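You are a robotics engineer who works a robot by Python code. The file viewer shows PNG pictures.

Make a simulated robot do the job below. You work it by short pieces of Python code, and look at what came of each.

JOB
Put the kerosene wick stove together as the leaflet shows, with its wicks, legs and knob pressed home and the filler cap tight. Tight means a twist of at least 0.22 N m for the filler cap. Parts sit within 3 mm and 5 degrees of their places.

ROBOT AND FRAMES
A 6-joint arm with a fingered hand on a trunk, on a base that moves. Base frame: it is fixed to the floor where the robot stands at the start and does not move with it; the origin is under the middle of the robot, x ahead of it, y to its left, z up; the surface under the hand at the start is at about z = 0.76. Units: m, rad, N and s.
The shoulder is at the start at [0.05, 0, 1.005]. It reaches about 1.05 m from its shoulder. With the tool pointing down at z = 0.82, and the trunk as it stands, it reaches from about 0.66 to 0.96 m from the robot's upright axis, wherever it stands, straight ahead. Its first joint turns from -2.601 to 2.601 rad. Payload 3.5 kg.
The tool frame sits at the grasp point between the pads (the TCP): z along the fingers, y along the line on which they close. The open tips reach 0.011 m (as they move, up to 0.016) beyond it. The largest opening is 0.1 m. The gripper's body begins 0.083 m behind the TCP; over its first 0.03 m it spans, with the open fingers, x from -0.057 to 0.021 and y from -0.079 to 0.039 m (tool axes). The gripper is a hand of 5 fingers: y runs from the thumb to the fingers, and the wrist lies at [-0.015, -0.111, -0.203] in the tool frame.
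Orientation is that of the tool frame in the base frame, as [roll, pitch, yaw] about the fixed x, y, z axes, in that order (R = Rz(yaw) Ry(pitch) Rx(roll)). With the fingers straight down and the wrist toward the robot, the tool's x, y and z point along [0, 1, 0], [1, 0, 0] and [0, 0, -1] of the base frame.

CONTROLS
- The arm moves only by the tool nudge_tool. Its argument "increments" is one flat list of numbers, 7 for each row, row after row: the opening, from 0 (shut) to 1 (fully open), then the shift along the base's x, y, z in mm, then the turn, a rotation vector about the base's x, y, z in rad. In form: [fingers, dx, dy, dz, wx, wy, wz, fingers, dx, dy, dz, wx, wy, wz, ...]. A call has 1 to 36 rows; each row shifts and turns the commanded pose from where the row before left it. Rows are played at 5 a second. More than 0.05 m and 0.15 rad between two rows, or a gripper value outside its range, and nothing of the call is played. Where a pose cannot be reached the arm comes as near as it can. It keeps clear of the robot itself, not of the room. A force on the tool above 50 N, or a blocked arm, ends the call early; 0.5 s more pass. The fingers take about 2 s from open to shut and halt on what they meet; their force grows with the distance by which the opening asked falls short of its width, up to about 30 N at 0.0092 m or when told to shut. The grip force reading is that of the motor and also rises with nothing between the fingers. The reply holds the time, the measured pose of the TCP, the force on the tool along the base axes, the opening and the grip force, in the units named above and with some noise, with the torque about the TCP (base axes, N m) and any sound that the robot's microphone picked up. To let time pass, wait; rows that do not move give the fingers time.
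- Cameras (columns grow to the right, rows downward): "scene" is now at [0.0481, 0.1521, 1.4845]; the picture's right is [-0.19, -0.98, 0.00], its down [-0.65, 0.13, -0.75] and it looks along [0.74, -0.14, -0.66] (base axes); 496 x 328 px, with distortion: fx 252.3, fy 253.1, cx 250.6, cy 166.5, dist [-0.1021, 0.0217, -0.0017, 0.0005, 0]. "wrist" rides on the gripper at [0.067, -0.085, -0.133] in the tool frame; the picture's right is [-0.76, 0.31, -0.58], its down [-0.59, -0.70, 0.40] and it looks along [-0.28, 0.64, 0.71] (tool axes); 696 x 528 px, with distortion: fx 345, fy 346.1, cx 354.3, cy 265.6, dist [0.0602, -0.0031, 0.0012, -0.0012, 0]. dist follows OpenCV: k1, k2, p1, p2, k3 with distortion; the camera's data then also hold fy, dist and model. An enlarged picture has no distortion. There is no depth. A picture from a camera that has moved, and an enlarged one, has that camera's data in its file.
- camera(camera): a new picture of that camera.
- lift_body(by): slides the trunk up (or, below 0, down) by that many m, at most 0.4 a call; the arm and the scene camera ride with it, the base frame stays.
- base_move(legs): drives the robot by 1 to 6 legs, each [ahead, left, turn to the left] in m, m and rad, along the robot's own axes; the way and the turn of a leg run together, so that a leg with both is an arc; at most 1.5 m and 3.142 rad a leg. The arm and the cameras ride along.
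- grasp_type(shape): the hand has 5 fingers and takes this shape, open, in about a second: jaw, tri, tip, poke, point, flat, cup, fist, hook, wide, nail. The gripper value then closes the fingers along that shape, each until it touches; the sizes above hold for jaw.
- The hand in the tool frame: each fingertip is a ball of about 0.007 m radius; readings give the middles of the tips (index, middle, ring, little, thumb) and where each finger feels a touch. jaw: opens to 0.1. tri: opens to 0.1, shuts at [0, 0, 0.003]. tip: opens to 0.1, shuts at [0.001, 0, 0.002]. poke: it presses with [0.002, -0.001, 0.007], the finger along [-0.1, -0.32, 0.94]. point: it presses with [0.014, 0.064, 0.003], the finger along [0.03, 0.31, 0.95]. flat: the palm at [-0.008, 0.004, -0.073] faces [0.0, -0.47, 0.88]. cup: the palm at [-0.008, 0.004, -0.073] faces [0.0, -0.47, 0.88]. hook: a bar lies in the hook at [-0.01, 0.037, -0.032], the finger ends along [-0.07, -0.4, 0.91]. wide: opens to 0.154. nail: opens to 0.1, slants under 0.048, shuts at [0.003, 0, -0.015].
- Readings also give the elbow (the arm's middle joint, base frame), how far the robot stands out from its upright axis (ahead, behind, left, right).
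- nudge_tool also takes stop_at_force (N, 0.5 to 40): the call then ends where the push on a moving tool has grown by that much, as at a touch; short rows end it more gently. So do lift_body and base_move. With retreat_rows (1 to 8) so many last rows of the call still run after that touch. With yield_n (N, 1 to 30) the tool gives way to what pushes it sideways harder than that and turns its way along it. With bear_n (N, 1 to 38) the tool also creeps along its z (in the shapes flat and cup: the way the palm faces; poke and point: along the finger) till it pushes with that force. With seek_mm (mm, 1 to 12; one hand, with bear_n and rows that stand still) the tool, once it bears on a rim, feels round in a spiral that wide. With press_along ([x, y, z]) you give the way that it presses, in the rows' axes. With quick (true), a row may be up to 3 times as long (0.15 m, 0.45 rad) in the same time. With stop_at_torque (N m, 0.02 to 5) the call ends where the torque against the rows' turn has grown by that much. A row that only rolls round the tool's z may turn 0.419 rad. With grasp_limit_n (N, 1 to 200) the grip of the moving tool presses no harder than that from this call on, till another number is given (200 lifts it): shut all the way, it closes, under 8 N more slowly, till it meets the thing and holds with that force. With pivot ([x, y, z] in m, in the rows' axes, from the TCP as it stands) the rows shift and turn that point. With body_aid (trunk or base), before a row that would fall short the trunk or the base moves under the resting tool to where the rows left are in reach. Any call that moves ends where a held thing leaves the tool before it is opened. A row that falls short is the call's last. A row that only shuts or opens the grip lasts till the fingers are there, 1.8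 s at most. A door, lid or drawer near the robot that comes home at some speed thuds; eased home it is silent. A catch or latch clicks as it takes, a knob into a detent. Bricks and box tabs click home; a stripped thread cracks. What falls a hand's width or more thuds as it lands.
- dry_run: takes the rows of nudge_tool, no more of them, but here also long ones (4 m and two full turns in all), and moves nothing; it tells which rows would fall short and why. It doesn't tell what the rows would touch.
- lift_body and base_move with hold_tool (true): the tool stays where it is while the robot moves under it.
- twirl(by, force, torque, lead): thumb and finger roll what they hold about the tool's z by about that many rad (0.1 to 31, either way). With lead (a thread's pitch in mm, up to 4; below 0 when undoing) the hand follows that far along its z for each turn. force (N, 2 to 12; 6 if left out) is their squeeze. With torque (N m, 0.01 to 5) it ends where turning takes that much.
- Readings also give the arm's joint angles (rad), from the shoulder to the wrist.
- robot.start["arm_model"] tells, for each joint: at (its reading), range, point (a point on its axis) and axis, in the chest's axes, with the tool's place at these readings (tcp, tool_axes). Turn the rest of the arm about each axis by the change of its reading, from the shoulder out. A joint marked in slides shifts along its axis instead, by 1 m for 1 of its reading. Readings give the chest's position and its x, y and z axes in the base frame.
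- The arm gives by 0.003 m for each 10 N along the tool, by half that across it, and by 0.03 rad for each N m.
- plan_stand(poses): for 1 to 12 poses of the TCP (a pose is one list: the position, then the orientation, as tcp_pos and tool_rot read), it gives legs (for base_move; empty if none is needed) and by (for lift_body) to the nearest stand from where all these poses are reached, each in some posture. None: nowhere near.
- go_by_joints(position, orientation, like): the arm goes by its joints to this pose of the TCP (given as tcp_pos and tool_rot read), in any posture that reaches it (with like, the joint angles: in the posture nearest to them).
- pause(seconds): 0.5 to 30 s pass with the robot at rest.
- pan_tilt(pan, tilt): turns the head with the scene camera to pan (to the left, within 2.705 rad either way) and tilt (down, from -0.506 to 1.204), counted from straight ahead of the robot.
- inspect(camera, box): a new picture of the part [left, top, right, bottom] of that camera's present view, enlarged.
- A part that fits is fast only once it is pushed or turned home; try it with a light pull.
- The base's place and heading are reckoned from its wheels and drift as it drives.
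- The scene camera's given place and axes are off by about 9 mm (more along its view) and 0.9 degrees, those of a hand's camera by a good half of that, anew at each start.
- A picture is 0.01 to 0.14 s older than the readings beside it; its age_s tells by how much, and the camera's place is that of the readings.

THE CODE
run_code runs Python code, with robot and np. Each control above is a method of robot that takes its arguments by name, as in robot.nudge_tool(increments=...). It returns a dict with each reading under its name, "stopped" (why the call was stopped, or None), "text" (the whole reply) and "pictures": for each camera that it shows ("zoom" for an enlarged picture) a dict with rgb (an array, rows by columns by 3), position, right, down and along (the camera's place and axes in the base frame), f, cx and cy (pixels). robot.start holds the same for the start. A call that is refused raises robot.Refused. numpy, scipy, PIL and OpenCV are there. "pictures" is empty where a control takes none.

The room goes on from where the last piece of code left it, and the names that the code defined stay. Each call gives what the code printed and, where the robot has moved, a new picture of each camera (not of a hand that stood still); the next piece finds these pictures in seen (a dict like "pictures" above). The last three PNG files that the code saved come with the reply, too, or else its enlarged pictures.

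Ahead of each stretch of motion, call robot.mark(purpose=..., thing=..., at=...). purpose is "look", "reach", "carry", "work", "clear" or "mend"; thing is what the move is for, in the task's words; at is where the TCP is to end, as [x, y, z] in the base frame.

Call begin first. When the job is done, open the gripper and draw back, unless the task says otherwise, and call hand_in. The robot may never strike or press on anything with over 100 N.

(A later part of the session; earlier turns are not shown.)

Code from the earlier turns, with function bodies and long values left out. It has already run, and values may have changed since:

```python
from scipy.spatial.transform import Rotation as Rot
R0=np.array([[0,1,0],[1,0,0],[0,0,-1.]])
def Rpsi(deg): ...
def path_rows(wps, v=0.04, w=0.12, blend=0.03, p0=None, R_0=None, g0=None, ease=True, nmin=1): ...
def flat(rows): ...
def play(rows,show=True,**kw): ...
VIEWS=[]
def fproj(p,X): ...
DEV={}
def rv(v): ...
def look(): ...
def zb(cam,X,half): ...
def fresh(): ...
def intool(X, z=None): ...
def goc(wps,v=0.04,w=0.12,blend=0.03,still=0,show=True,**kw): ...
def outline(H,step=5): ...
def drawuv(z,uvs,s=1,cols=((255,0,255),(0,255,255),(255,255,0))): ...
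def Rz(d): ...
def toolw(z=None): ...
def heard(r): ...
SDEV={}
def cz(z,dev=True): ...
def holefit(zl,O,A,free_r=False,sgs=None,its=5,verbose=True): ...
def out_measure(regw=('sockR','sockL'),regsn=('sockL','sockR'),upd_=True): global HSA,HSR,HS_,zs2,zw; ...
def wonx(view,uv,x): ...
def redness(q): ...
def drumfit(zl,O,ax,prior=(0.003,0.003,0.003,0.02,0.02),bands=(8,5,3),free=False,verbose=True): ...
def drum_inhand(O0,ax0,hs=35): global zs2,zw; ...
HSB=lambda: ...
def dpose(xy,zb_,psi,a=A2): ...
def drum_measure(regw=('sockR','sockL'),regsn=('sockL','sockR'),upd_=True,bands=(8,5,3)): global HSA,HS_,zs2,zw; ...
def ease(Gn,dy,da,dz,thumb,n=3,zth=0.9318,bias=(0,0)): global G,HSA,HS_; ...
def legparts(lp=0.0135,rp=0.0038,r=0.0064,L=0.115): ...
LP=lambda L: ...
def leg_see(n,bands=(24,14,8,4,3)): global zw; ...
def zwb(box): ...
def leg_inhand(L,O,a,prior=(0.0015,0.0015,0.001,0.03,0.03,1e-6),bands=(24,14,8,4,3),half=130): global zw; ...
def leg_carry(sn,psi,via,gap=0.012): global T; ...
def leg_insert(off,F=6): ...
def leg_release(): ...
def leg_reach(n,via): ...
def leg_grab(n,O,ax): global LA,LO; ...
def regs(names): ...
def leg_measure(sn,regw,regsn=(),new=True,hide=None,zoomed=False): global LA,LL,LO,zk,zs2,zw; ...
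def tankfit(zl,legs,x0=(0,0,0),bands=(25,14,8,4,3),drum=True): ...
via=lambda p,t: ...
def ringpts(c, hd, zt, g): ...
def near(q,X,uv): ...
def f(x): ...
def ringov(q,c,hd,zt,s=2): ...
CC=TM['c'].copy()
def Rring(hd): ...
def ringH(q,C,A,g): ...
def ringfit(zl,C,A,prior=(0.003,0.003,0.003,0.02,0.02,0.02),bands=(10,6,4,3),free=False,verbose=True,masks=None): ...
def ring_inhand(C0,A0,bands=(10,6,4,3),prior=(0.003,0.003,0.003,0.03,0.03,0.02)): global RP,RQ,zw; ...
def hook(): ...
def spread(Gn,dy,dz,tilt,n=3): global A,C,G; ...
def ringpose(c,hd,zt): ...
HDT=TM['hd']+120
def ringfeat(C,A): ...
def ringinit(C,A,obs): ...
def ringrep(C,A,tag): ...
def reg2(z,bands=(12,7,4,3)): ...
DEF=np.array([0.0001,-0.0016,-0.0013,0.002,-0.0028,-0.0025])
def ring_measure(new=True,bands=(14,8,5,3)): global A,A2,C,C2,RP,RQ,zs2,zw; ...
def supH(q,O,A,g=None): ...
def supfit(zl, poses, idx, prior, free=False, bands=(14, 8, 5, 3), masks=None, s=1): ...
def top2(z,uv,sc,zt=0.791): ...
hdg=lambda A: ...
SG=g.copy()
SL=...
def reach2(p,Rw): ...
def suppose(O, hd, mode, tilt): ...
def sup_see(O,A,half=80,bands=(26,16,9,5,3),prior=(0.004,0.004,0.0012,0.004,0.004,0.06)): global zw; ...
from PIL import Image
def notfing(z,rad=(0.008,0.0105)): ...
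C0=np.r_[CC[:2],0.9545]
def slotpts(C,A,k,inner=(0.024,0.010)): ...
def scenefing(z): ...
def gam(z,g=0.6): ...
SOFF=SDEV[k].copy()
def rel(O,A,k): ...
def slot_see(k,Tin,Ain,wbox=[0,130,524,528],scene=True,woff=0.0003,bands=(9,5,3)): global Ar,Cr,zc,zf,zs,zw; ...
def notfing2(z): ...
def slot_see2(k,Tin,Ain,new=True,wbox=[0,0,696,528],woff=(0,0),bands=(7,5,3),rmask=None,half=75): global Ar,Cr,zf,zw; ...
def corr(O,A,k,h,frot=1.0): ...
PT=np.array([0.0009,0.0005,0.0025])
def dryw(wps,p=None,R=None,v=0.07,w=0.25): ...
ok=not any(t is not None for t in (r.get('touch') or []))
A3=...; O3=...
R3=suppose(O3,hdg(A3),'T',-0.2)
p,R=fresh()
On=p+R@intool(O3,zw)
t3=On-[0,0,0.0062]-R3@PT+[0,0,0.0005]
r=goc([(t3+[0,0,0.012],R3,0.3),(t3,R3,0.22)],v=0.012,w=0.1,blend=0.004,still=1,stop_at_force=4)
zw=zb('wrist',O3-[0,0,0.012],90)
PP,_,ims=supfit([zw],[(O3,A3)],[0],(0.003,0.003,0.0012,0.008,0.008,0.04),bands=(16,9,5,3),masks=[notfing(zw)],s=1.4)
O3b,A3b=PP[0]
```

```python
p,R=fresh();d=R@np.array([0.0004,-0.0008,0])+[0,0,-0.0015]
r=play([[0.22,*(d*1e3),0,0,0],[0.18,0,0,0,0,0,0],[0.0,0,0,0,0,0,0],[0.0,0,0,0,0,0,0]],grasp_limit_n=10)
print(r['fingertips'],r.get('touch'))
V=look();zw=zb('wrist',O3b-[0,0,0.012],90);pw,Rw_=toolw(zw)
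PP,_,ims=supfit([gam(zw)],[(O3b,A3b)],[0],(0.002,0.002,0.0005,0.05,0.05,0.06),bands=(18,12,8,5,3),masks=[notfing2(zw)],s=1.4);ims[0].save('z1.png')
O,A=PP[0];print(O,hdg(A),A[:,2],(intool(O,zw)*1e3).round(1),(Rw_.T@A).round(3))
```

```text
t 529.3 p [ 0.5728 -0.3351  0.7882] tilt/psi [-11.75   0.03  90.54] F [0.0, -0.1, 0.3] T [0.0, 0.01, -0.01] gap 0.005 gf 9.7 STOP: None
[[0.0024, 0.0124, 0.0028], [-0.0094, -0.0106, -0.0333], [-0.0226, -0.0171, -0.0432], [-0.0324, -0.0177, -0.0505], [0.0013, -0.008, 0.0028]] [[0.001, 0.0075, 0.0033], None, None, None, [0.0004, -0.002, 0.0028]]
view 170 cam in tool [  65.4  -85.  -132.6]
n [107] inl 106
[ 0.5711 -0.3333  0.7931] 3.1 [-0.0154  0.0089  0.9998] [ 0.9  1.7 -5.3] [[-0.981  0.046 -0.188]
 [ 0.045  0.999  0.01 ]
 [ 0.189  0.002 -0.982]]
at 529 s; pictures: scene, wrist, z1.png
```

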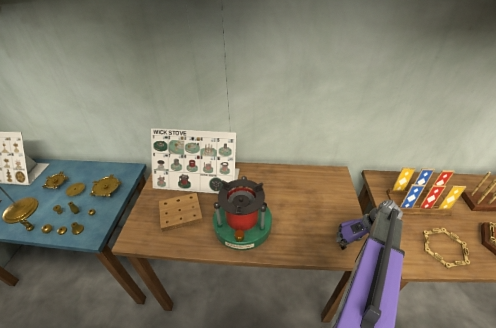

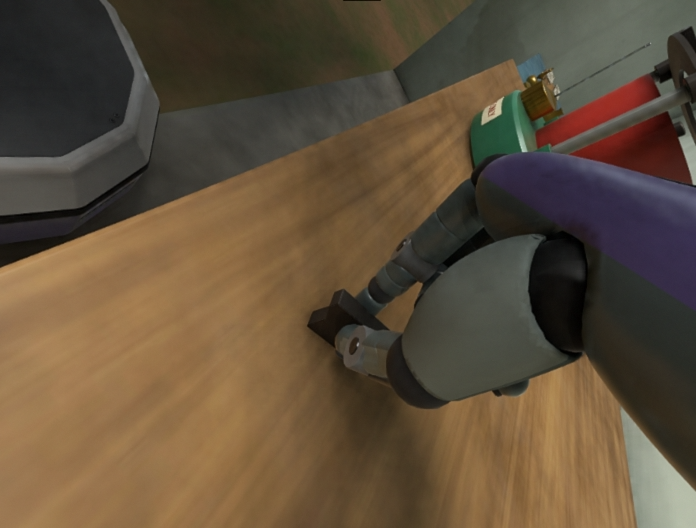

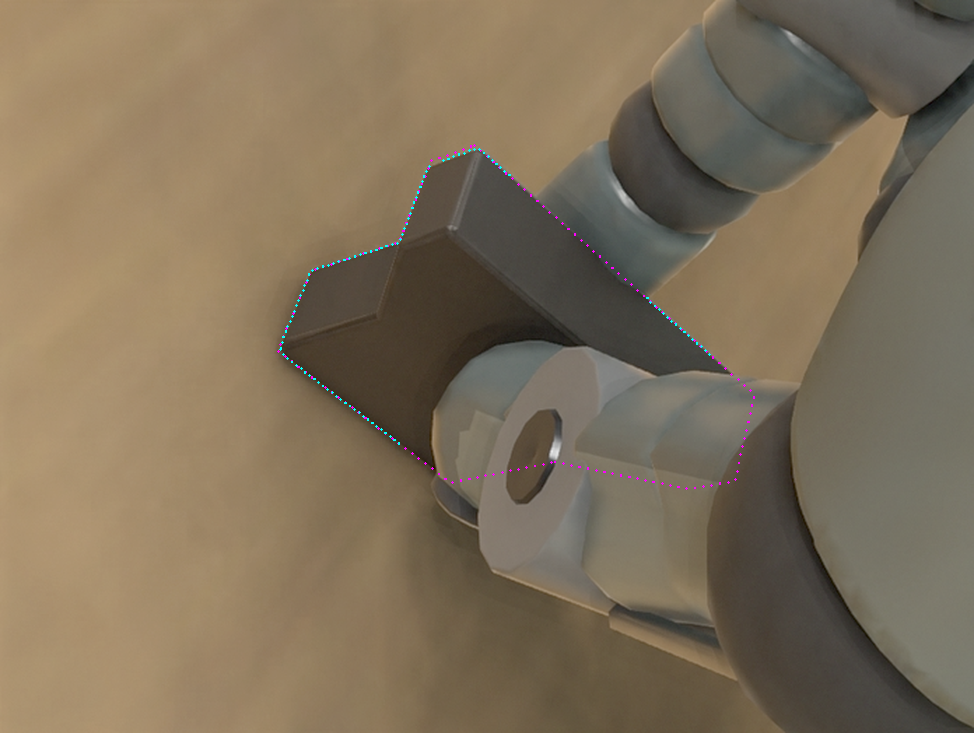

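```python
Tin=np.array([0.0001,0.00275,-0.0037]);Ain=Rw_.T@A
RB=Rz(SL['B'][1]-180)@Ain.T
tB=np.r_[SL['B'][0][:2],0.9633+SG[3]+0.008]-RB@Tin+[0,-0.0005,0];print(tB,Rot.from_matrix(RB@R0.T).as_euler('xyz',degrees=True))
p,R=fresh()
wps=[(p+[0,0,0.05],R,0.0),(np.array([0.665,-0.16,0.995]),RB,0.0),(tB+[-0.005,-0.045,0.024],RB,0.0),(tB+[0,0,0.015],RB,0.0),(tB,RB,0.0)]
dryw(wps+[(tB-[0,0,0.02],RB,0.0)])
rows=[[0,0,0,3,0,0,0],[0,0,0,7,0,0,0]]+path_rows(wps,0.03,0.1,0.03,p0=p+[0,0,0.010],R_0=R)+[[0,0,0,0,0,0,0]]
t_=robot.dry_run(increments=flat(rows))['text'];print(len(rows),t_[:200])
if t_.startswith('every row'):
    robot.mark(purpose='carry',thing='pan support',at=[float(x) for x in tB-[0,0,0.017]])
    r=play(rows)
    print(r['fingertips'],r.get('touch'))
    O,A=slot_see2(0,Tin,Ain,rmask=None)
    zc=zb('scene',SL['B'][0]+[0,0,0.012],22);c2,u2,po2,pi2=slotpts(C0,Rring(HDT),0);q=cz(gam(zc));drawuv(q,[fproj(q,po2),outline(supH(q,O,A),8)],s=2.4).save('z2.png')
```

```text
[0.6998 0.0589 0.9973] [-10.8523  -0.6     70.8515]
9 every row is in reach
23 every row is in reach
fingertips at the last pose, as now bent (base frame): [[0.703, 0.07, 0.993], [0.699, 0.047, 1.03], [0.708, 0.037, 1.042], [0.716, 0.035, 1.052], [0.697, 0.052, 0.993]]
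t 534.7 p [0.7004 0.0588 0.9939] tilt/psi [-10.54  -0.2   71.21] F [-0.1, -0.5, 0.2] T [0.0, -0.02, 0.02] gap 0.0031 gf 10.0 STOP: None
[[0.0024, 0.0124, 0.0028], [-0.0079, -0.0166, -0.0493], [-0.0231, -0.0184, -0.0544], [-0.0321, -0.0172, -0.0628], [0.0013, -0.008, 0.0028]] [[0.0021, 0.0083, 0.0031], None, None, None, [0.0007, -0.0017, 0.0032]]
view 171 cam in tool [  66.8  -85.3 -133. ]
n [[99, 28, 24, 20]] inl 158 
slot by wrist - nominal [-2.6 -0.2 -0.3] [-0.001  0.005  1.   ] yaw -0.35
n [113] inl 111
wrist only [ 0.4  3.3 -3.8] foot-slot (radial, tang, up) mm [-2.55  1.46  4.05] yaw 1.6 lean(radial,tang) deg [-0.3 -1.9]
at 535 s; pictures: scene, wrist, z0.png, z1.png, z2.png
```

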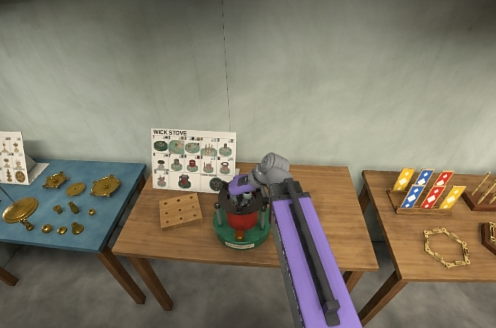

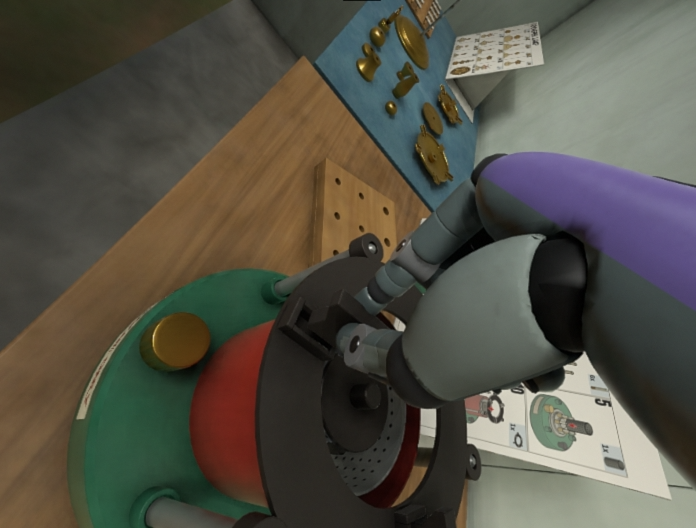

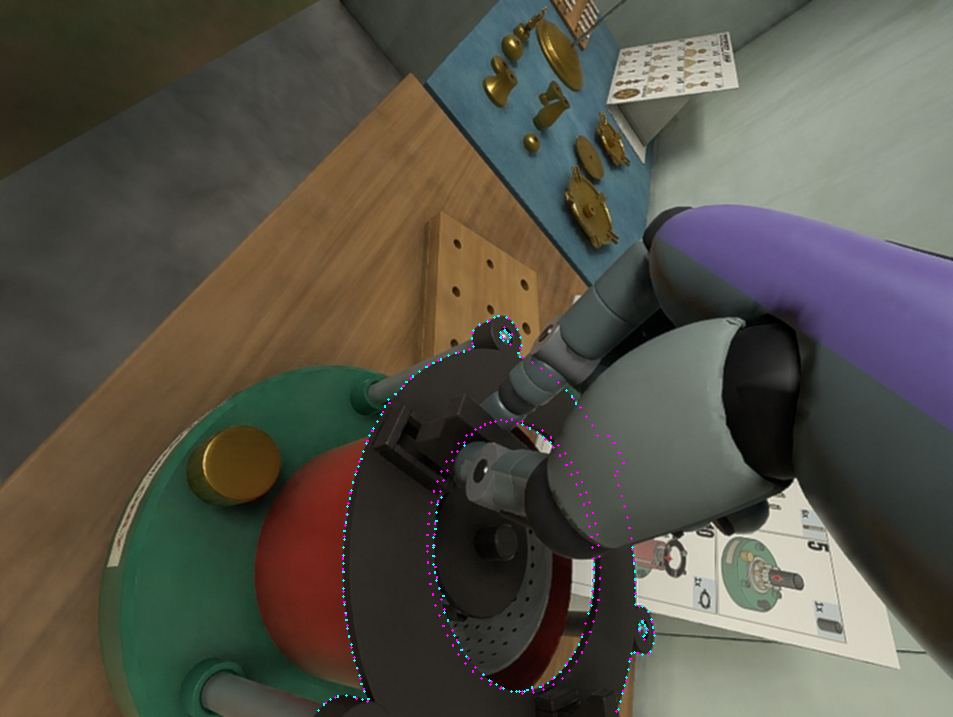

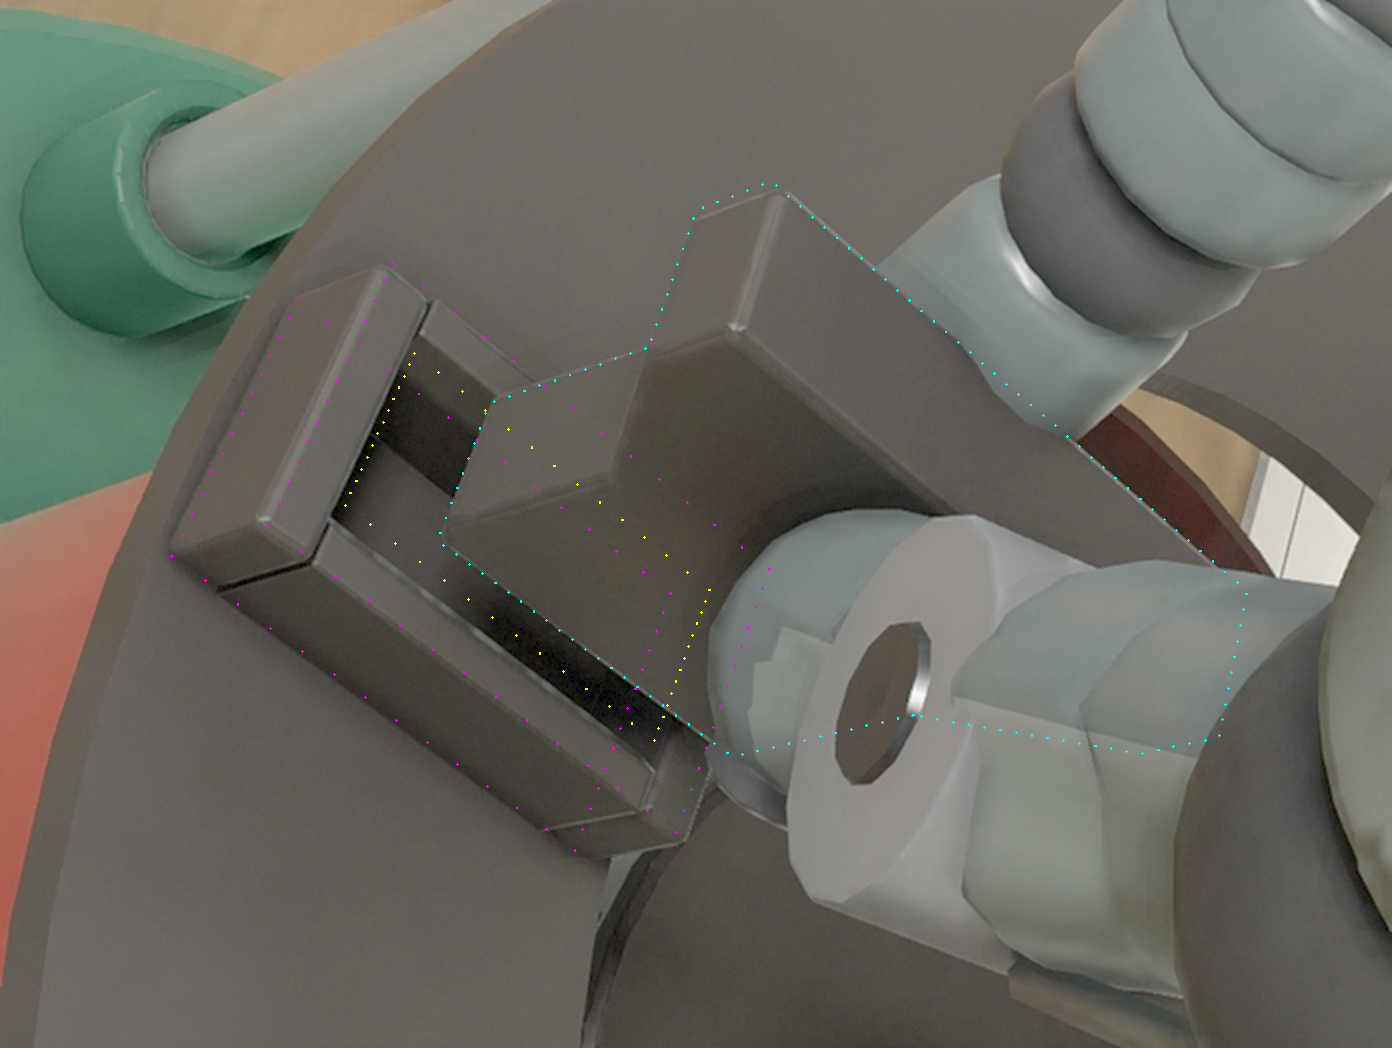

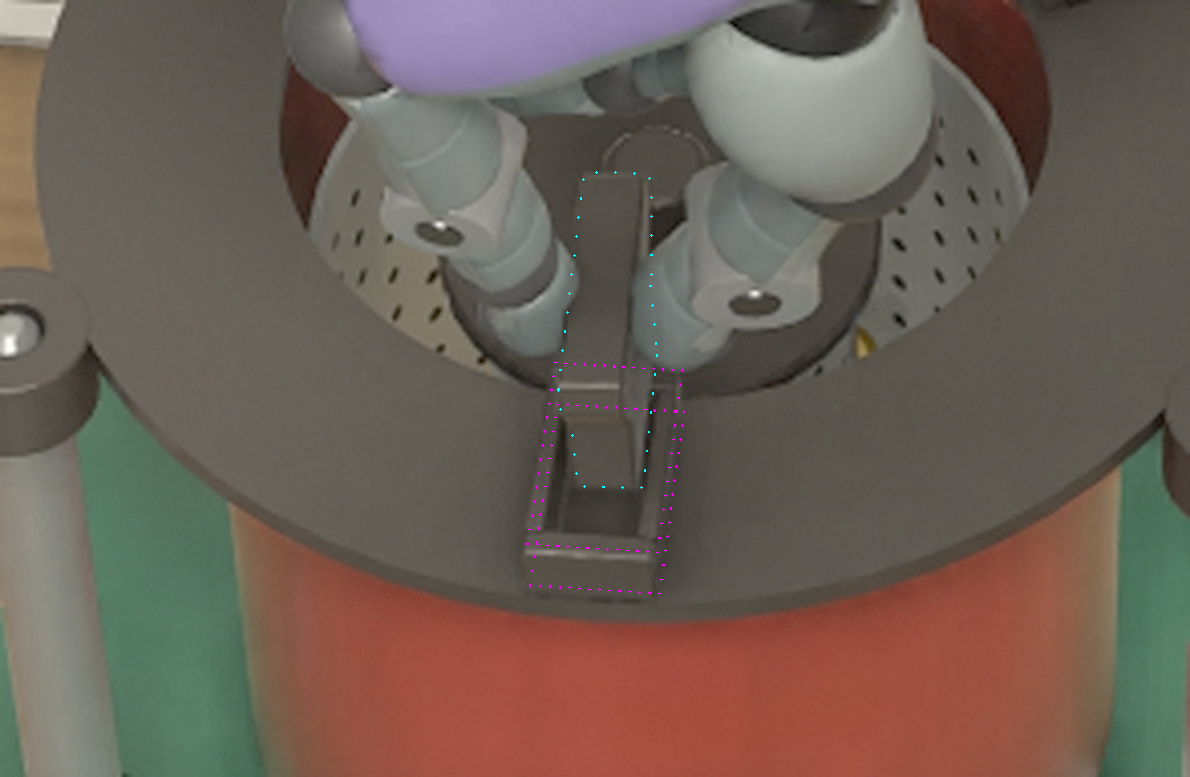

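```python
Tin=intool(O,zw);Ain=toolw(zw)[1].T@A
d,w=corr(O,A,0,0.0025,0.8);d[:2]*=0.85;print(d*1e3,w)
rows=[[0,*(d*1e3*f),*(w*f)] for f in (0.45,0.4,0.15)]+[[0,0,0,0,0,0,0]]
r=play(rows,stop_at_force=3)
print(r['fingertips'],r.get('touch'))
O,A=slot_see2(0,Tin,Ain,rmask=None)
zc=zb('scene',SL['B'][0]+[0,0,0.012],22);q=cz(gam(zc));drawuv(q,[fproj(q,po2),outline(supH(q,O,A),8)],s=2.4).save('z2.png')
```

```text
[-2.0275  1.28   -1.6164] [ 0.0237 -0.0112 -0.0217]
t 535.7 p [0.6981 0.0601 0.9958] tilt/psi [-10.55  -1.78  69.67] F [-0.5, 0.1, -0.1] T [-0.03, 0.01, 0.02] gap 0.0033 gf 10.3 STOP: None
[[0.0024, 0.0124, 0.0028], [-0.0079, -0.0166, -0.0493], [-0.0231, -0.0184, -0.0544], [-0.0321, -0.0172, -0.0628], [0.0023, -0.0069, 0.002]] [[0.0023, 0.007, 0.0028], None, None, None, [0.0016, -0.002, 0.0027]]
view 172 cam in tool [  66.   -85.6 -132.6]
n [[95, 27, 26, 22]] inl 160 
slot by wrist - nominal [-2.4 -0.1  1.1] [-0.     0.002  1.   ] yaw -0.45
n [80] inl 72
wrist only [ 0.7  3.2 -3.8] foot-slot (radial, tang, up) mm [-1.3   0.03  4.32] yaw -6.5 lean(radial,tang) deg [1.7 0.5]
at 536 s; pictures: scene, wrist, z0.png, z1.png, z2.png
```

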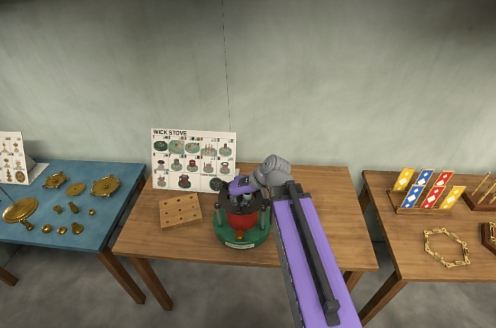

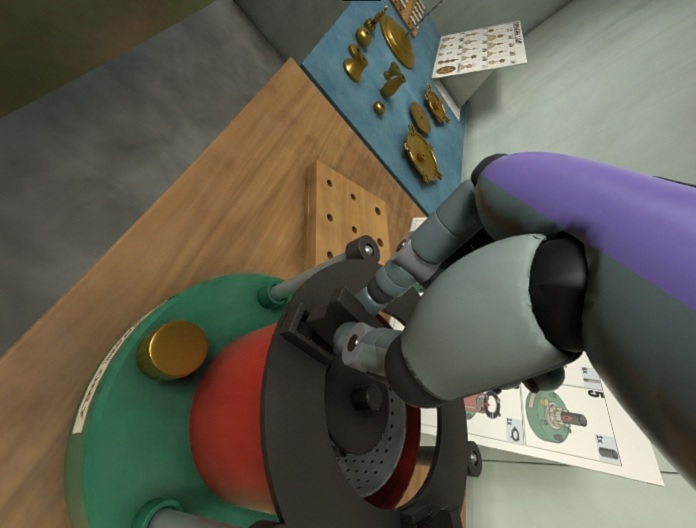

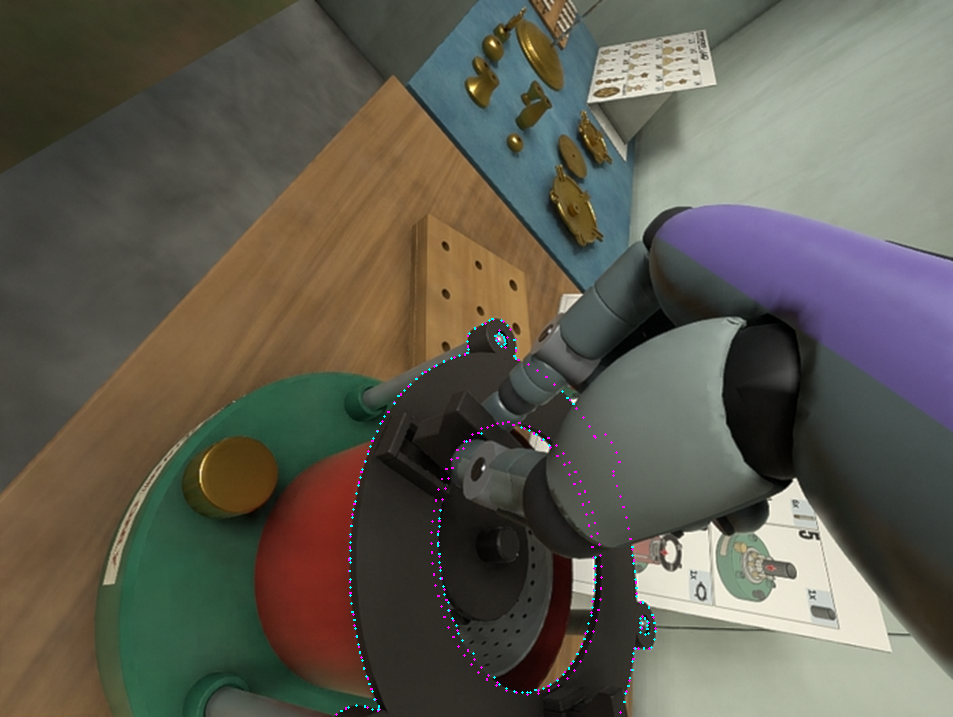

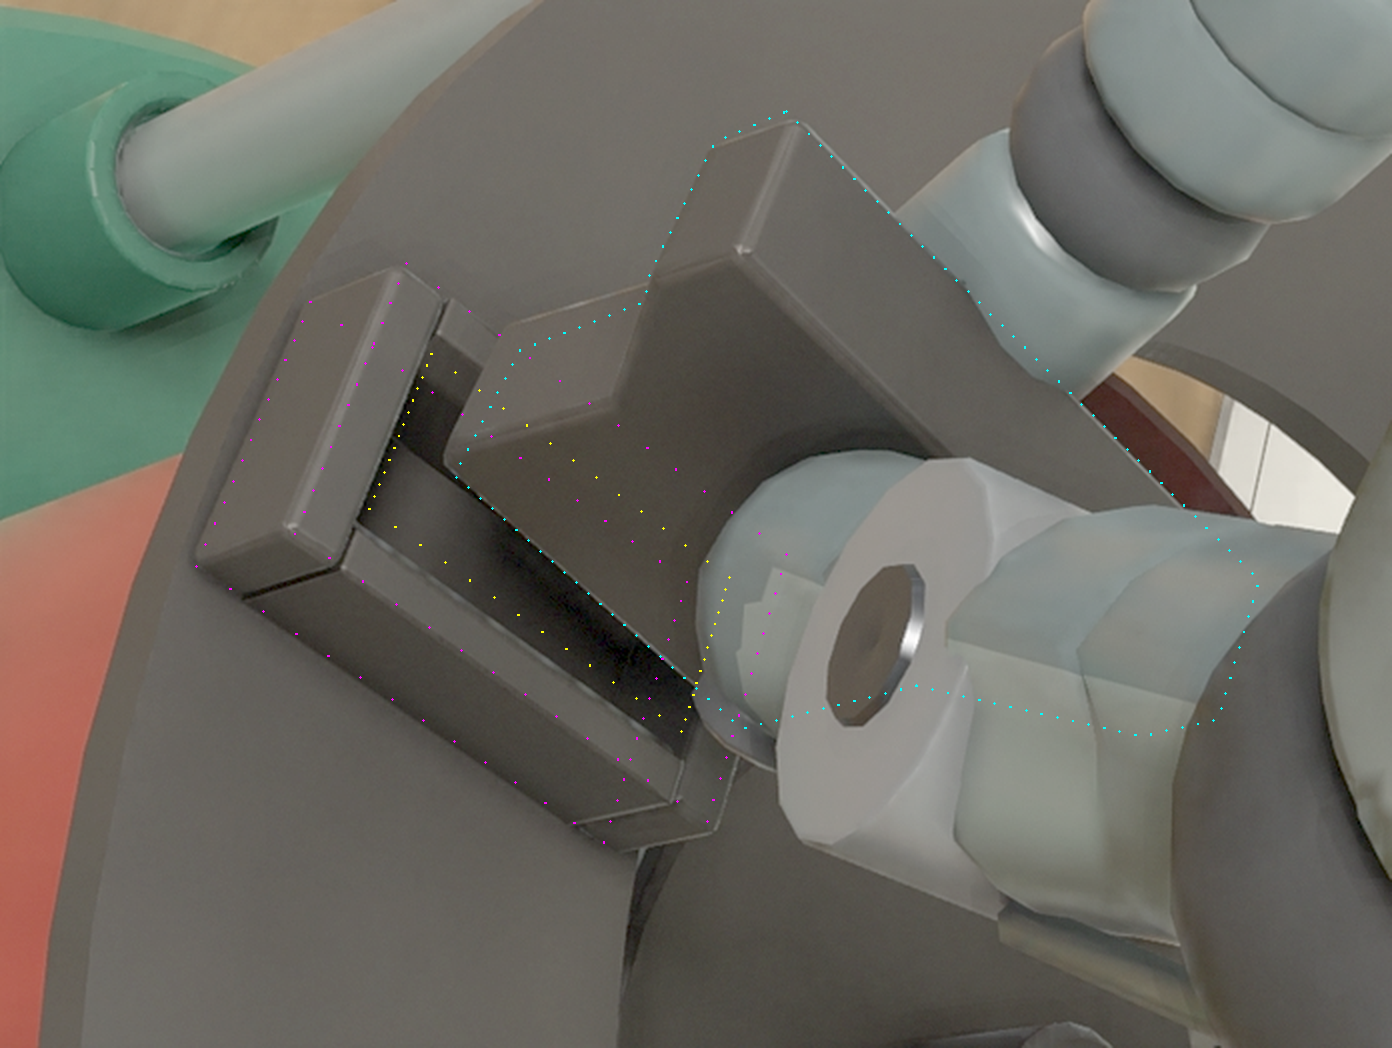

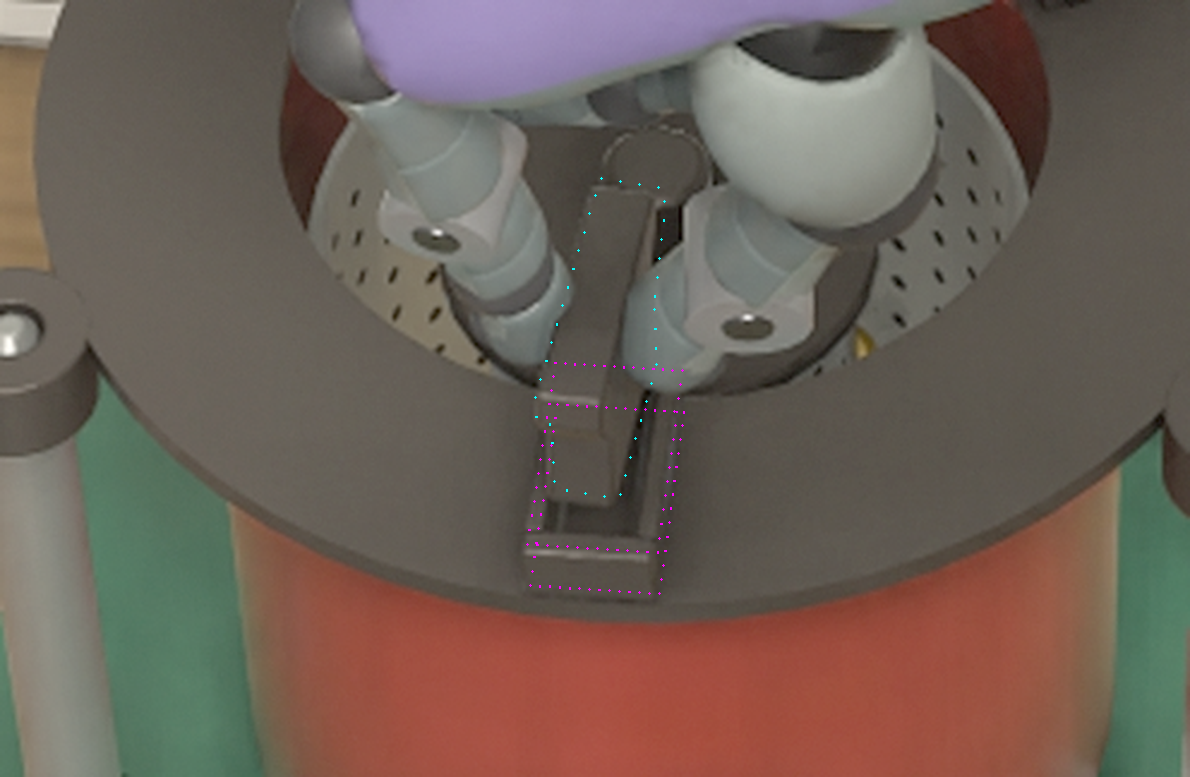

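```python
SDEV[len(VIEWS)-1]=SOFF+0.0003*cz(zc)['right']-0.0005*cz(zc)['down'];SOFFB=SDEV[len(VIEWS)-1].copy()
PP,_,ims=supfit([gam(zw)],[(O,A)],[0],(0.0006,0.0006,0.0004,0.06,0.06,0.08),bands=(16,10,6,4,3),masks=[notfing2(zw)],s=1.4)
O,A=PP[0];print('wrist',(intool(O,zw)*1e3).round(1),end=' ');rel(O,A,0)
q=cz(gam(zw,0.5));drawuv(q,[fproj(q,po2),outline(supH(q,O,A),8),fproj(q,pi2)],s=2).save('z1.png')
q=cz(gam(zc));drawuv(q,[fproj(q,po2),outline(supH(q,O,A),8)],s=2.4).save('z2.png')
```

```text
n [111] inl 116
wrist [ 1.   3.1 -3.8] foot-slot (radial, tang, up) mm [ 0.41 -0.17  4.31] yaw -4.5 lean(radial,tang) deg [-1.  1.]
at 536 s; pictures: z1.png, z2.png
```

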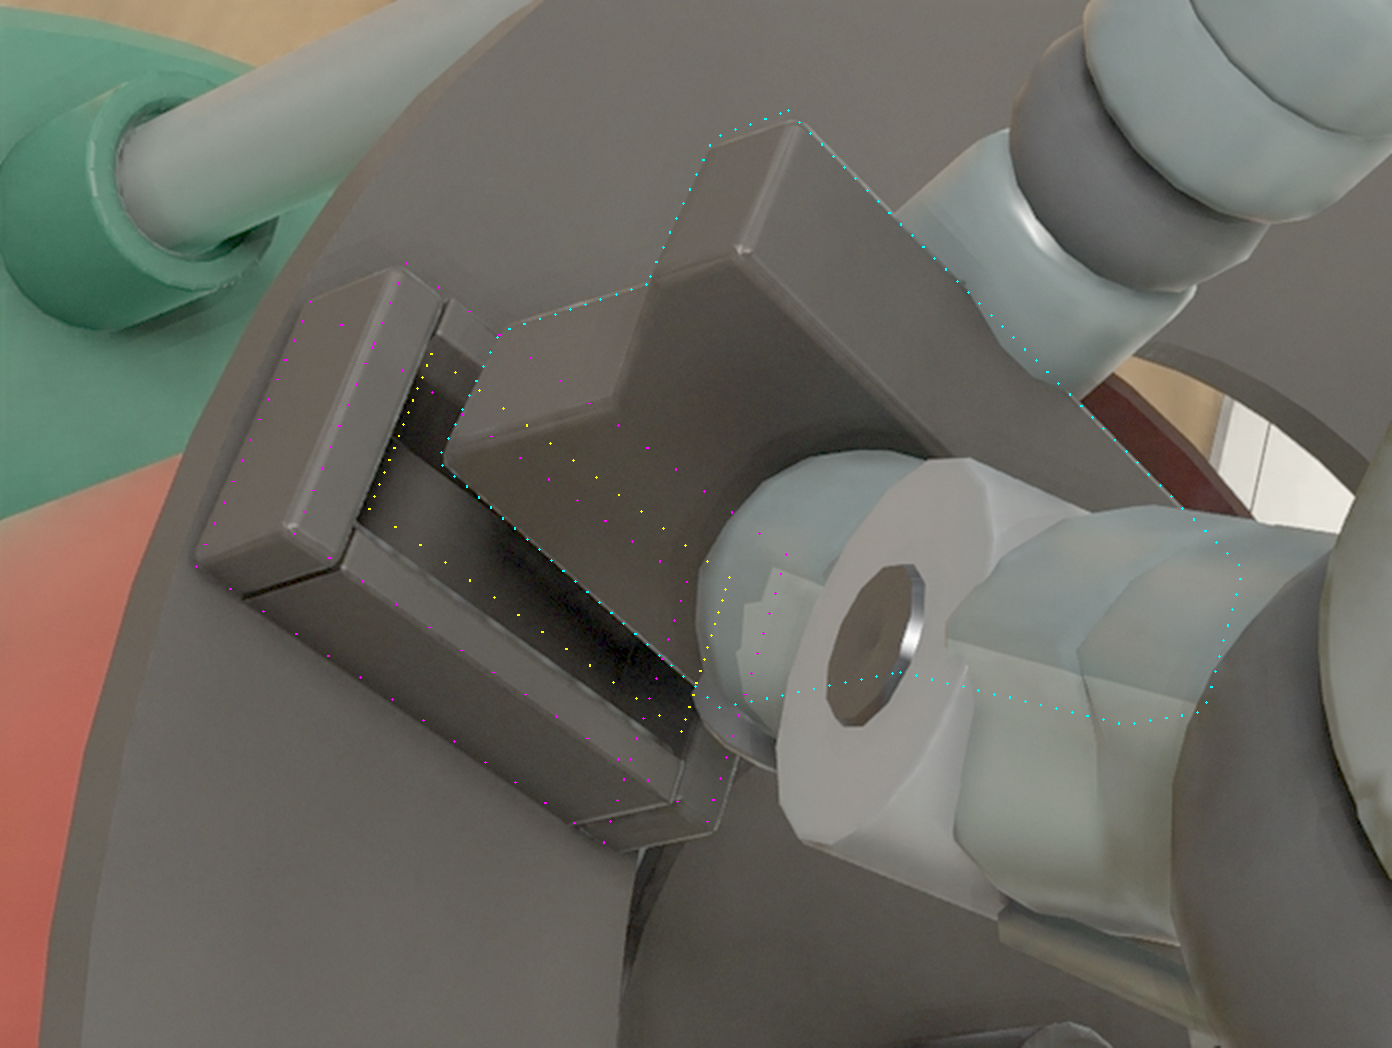

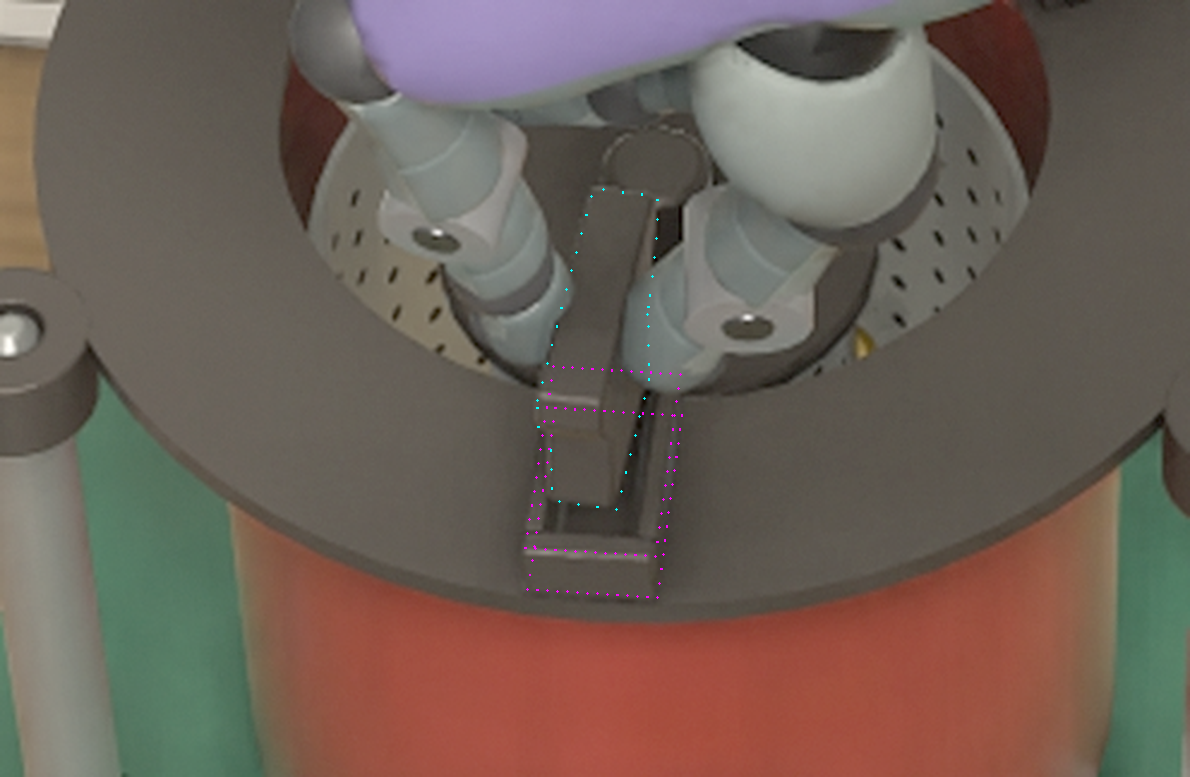

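```python
Tin=intool(O,zw);Ain=toolw(zw)[1].T@A
pw,Rw_=toolw(zw);piv=O-A[:,2]*SG[3]-pw;w=np.array([0,0,np.radians(3.0)]);d=piv-rv(w)@piv-0.0002*u2;print(d*1e3)
rows=[[0,*(d*1e3*0.65+[0,0,-0.8]),*(w*0.65)],[0,*(d*1e3*0.35+[0,0,-1.2]),*(w*0.35)]]+[[0,0,0,-1.2,0,0,0]]*3+[[0,0,0,-1.8,0,0,0]]*3+[[0,0,0,-1.2,0,0,0]]*4
r=play(rows,stop_at_force=2.5)
print(r['fingertips'],r.get('touch'),heard(r))
O,A=slot_see2(0,Tin,Ain,rmask=None,bands=(10,6,4,3))
SDEV[len(VIEWS)-1]=SOFFB.copy();zc=zb('scene',SL['B'][0]+[0,0,0.012],22);q=cz(gam(zc));drawuv(q,[fproj(q,po2),outline(supH(q,np.r_[c2[:2],0.9545+SG[3]],Rz(SL['B'][1])),8)],s=2.4).save('z2.png')
```

```text
[ 0.4007 -0.0031 -0.    ]
t 538.4 p [0.6993 0.0611 0.9824] tilt/psi [-10.6   -1.67  72.69] F [-0.5, 0.0, 1.5] T [-0.01, 0.0, 0.0] gap 0.001 gf 10.6 STOP: stopped in row 11: the force on the tool changed by as much as was asked; the commanded pose now lies on the row's line, as far along as the tool got
[[0.0026, 0.01, 0.0029], [-0.0079, -0.0166, -0.0493], [-0.0231, -0.0184, -0.0544], [-0.0321, -0.0172, -0.0628], [0.002, -0.0073, 0.0035]] [[0.0025, 0.0063, 0.0033], None, None, None, [0.0027, -0.0035, 0.0032]] []
view 173 cam in tool [  67.3  -87.3 -131.9]
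n [[91, 25, 26, 16]] inl 153 
slot by wrist - nominal [-3.4 -0.1 -1. ] [0.    0.004 1.   ] yaw -0.45
n [92] inl 81
wrist only [ 0.5  1.4 -3.5] foot-slot (radial, tang, up) mm [-0.15 -1.2  -8.32] yaw 1.2 lean(radial,tang) deg [-1.6  7.1]
at 538 s; pictures: scene, wrist, z0.png, z1.png, z2.png
```

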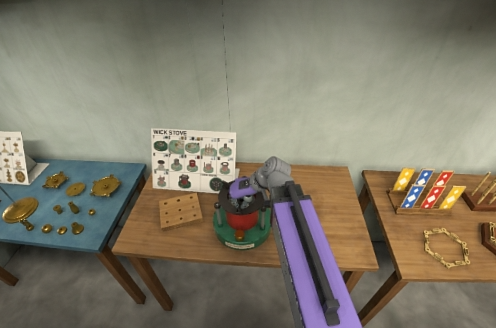

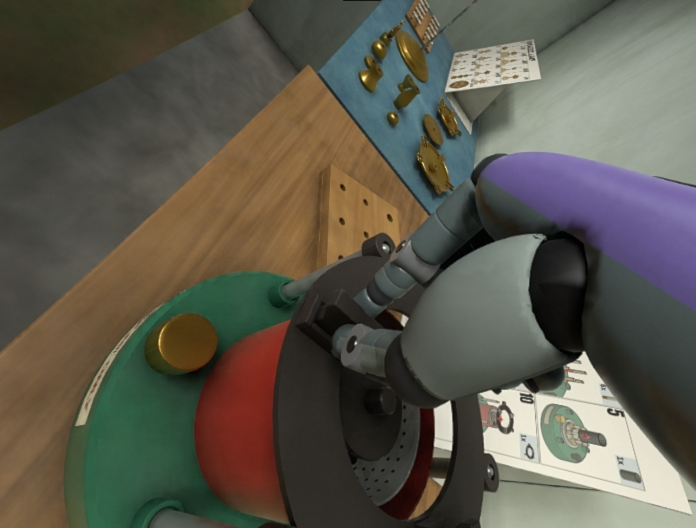

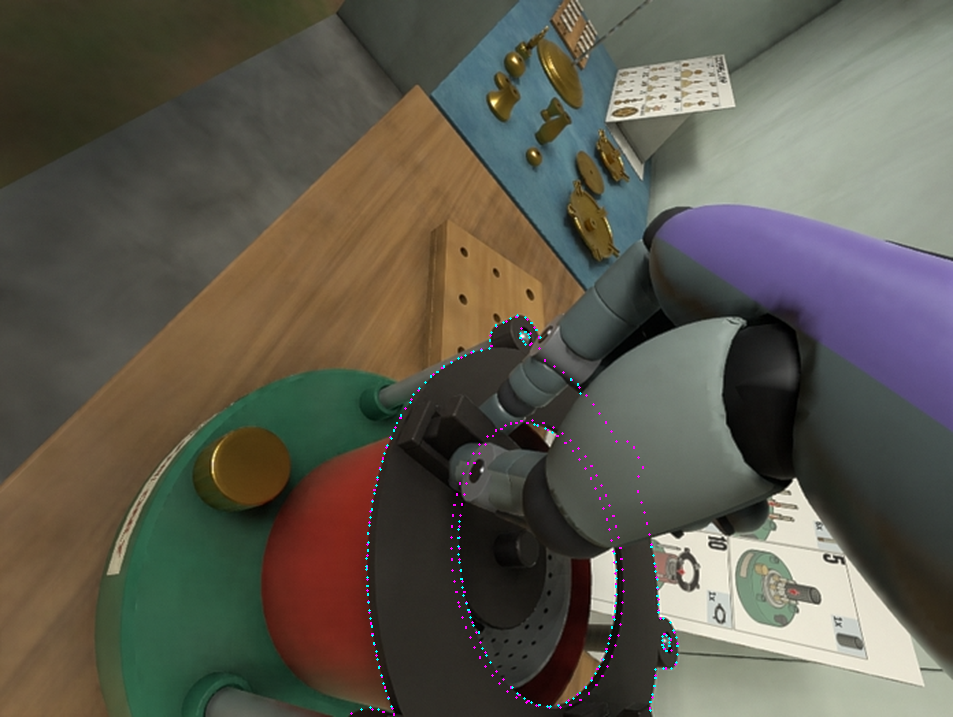

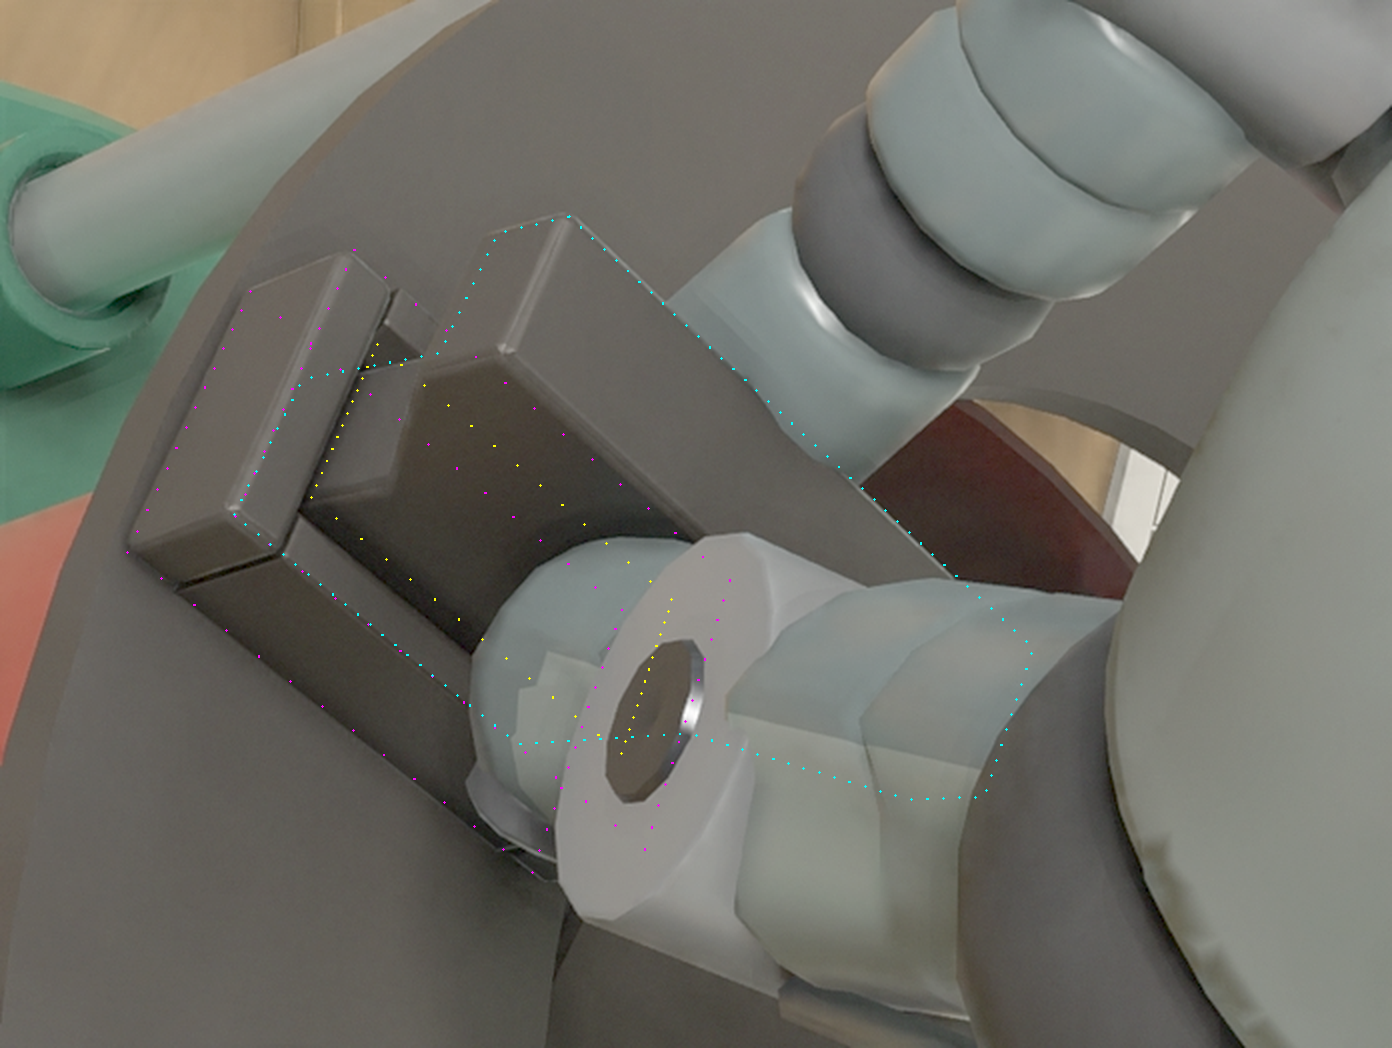

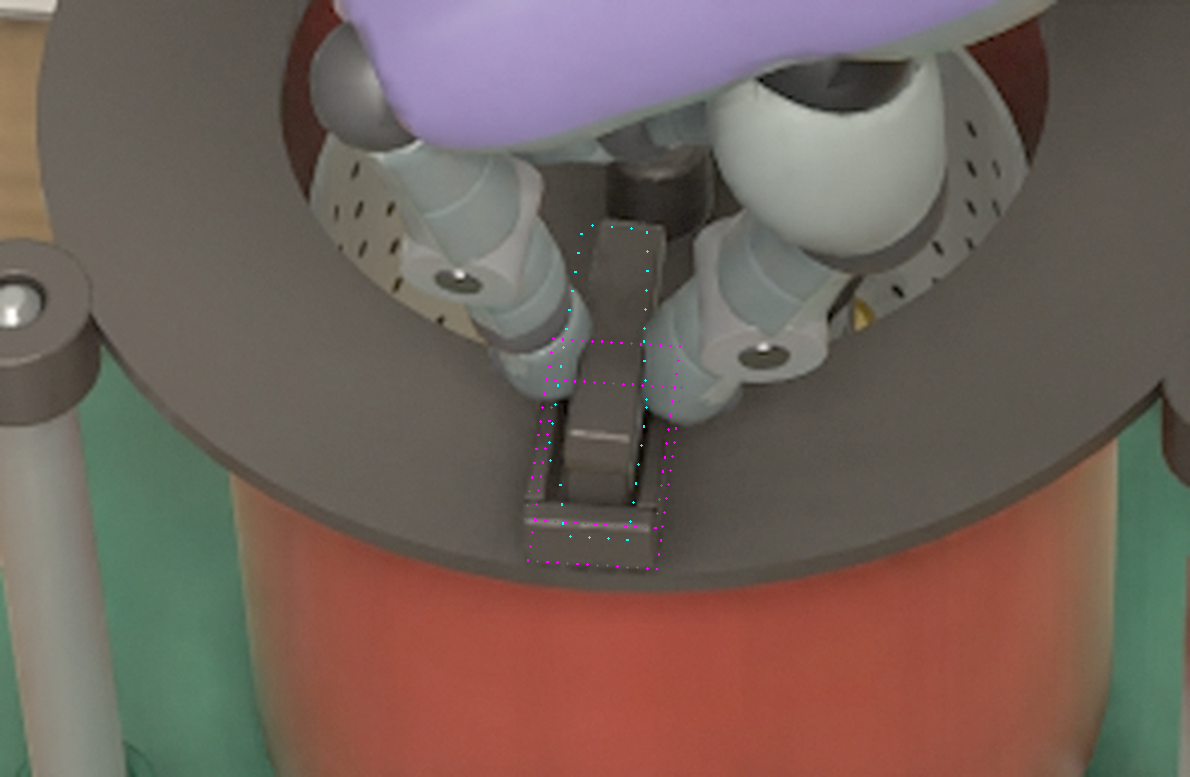

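```python
vv=np.array([np.cos(np.radians(73.4)),np.sin(np.radians(73.4)),0])
p,R=fresh()
robot.mark(purpose='clear',thing='pan support',at=[float(x) for x in p+vv*0.002+[0,0,0.04]])
r=play([[0,*(vv*1.8),0,0,0],[0,0,0,0,0,0,0],[0.3,0,0,0,0,0,0]]);print(r['fingertips'],r.get('touch'),heard(r))
V=look();kk=len(VIEWS)-1;SDEV[kk]=SOFFB.copy();DEV[kk]=DEF.copy()
zc=zb('scene',SL['B'][0]+[0,0,0.012],16);q=cz(gam(zc));drawuv(q,[fproj(q,po2),outline(supH(q,np.r_[c2[:2],0.9545+SG[3]],Rz(SL['B'][1])),8)],s=2.4).save('z2.png')
zw=zb('wrist',c2+[0,0,0.01],75);Image.fromarray(gam(zw,0.5)['rgb']).resize((1044,786),Image.LANCZOS).save('z1.png')
```

```text
t 540.5 p [0.6989 0.0623 0.9822] tilt/psi [-10.6   -1.67  72.69] F [0.3, 0.2, 0.5] T [-0.02, -0.02, 0.04] gap 0.027 gf 0.0 STOP: None
[[0.0004, 0.0217, 0.0035], [-0.0089, -0.0124, -0.0347], [-0.0235, -0.0168, -0.0407], [-0.0324, -0.016, -0.0501], [0.0001, -0.0228, 0.003]] None []
view 174 cam in tool [  64.6  -85.5 -131.3]
at 541 s; pictures: scene, wrist, z2.png, z1.png
```

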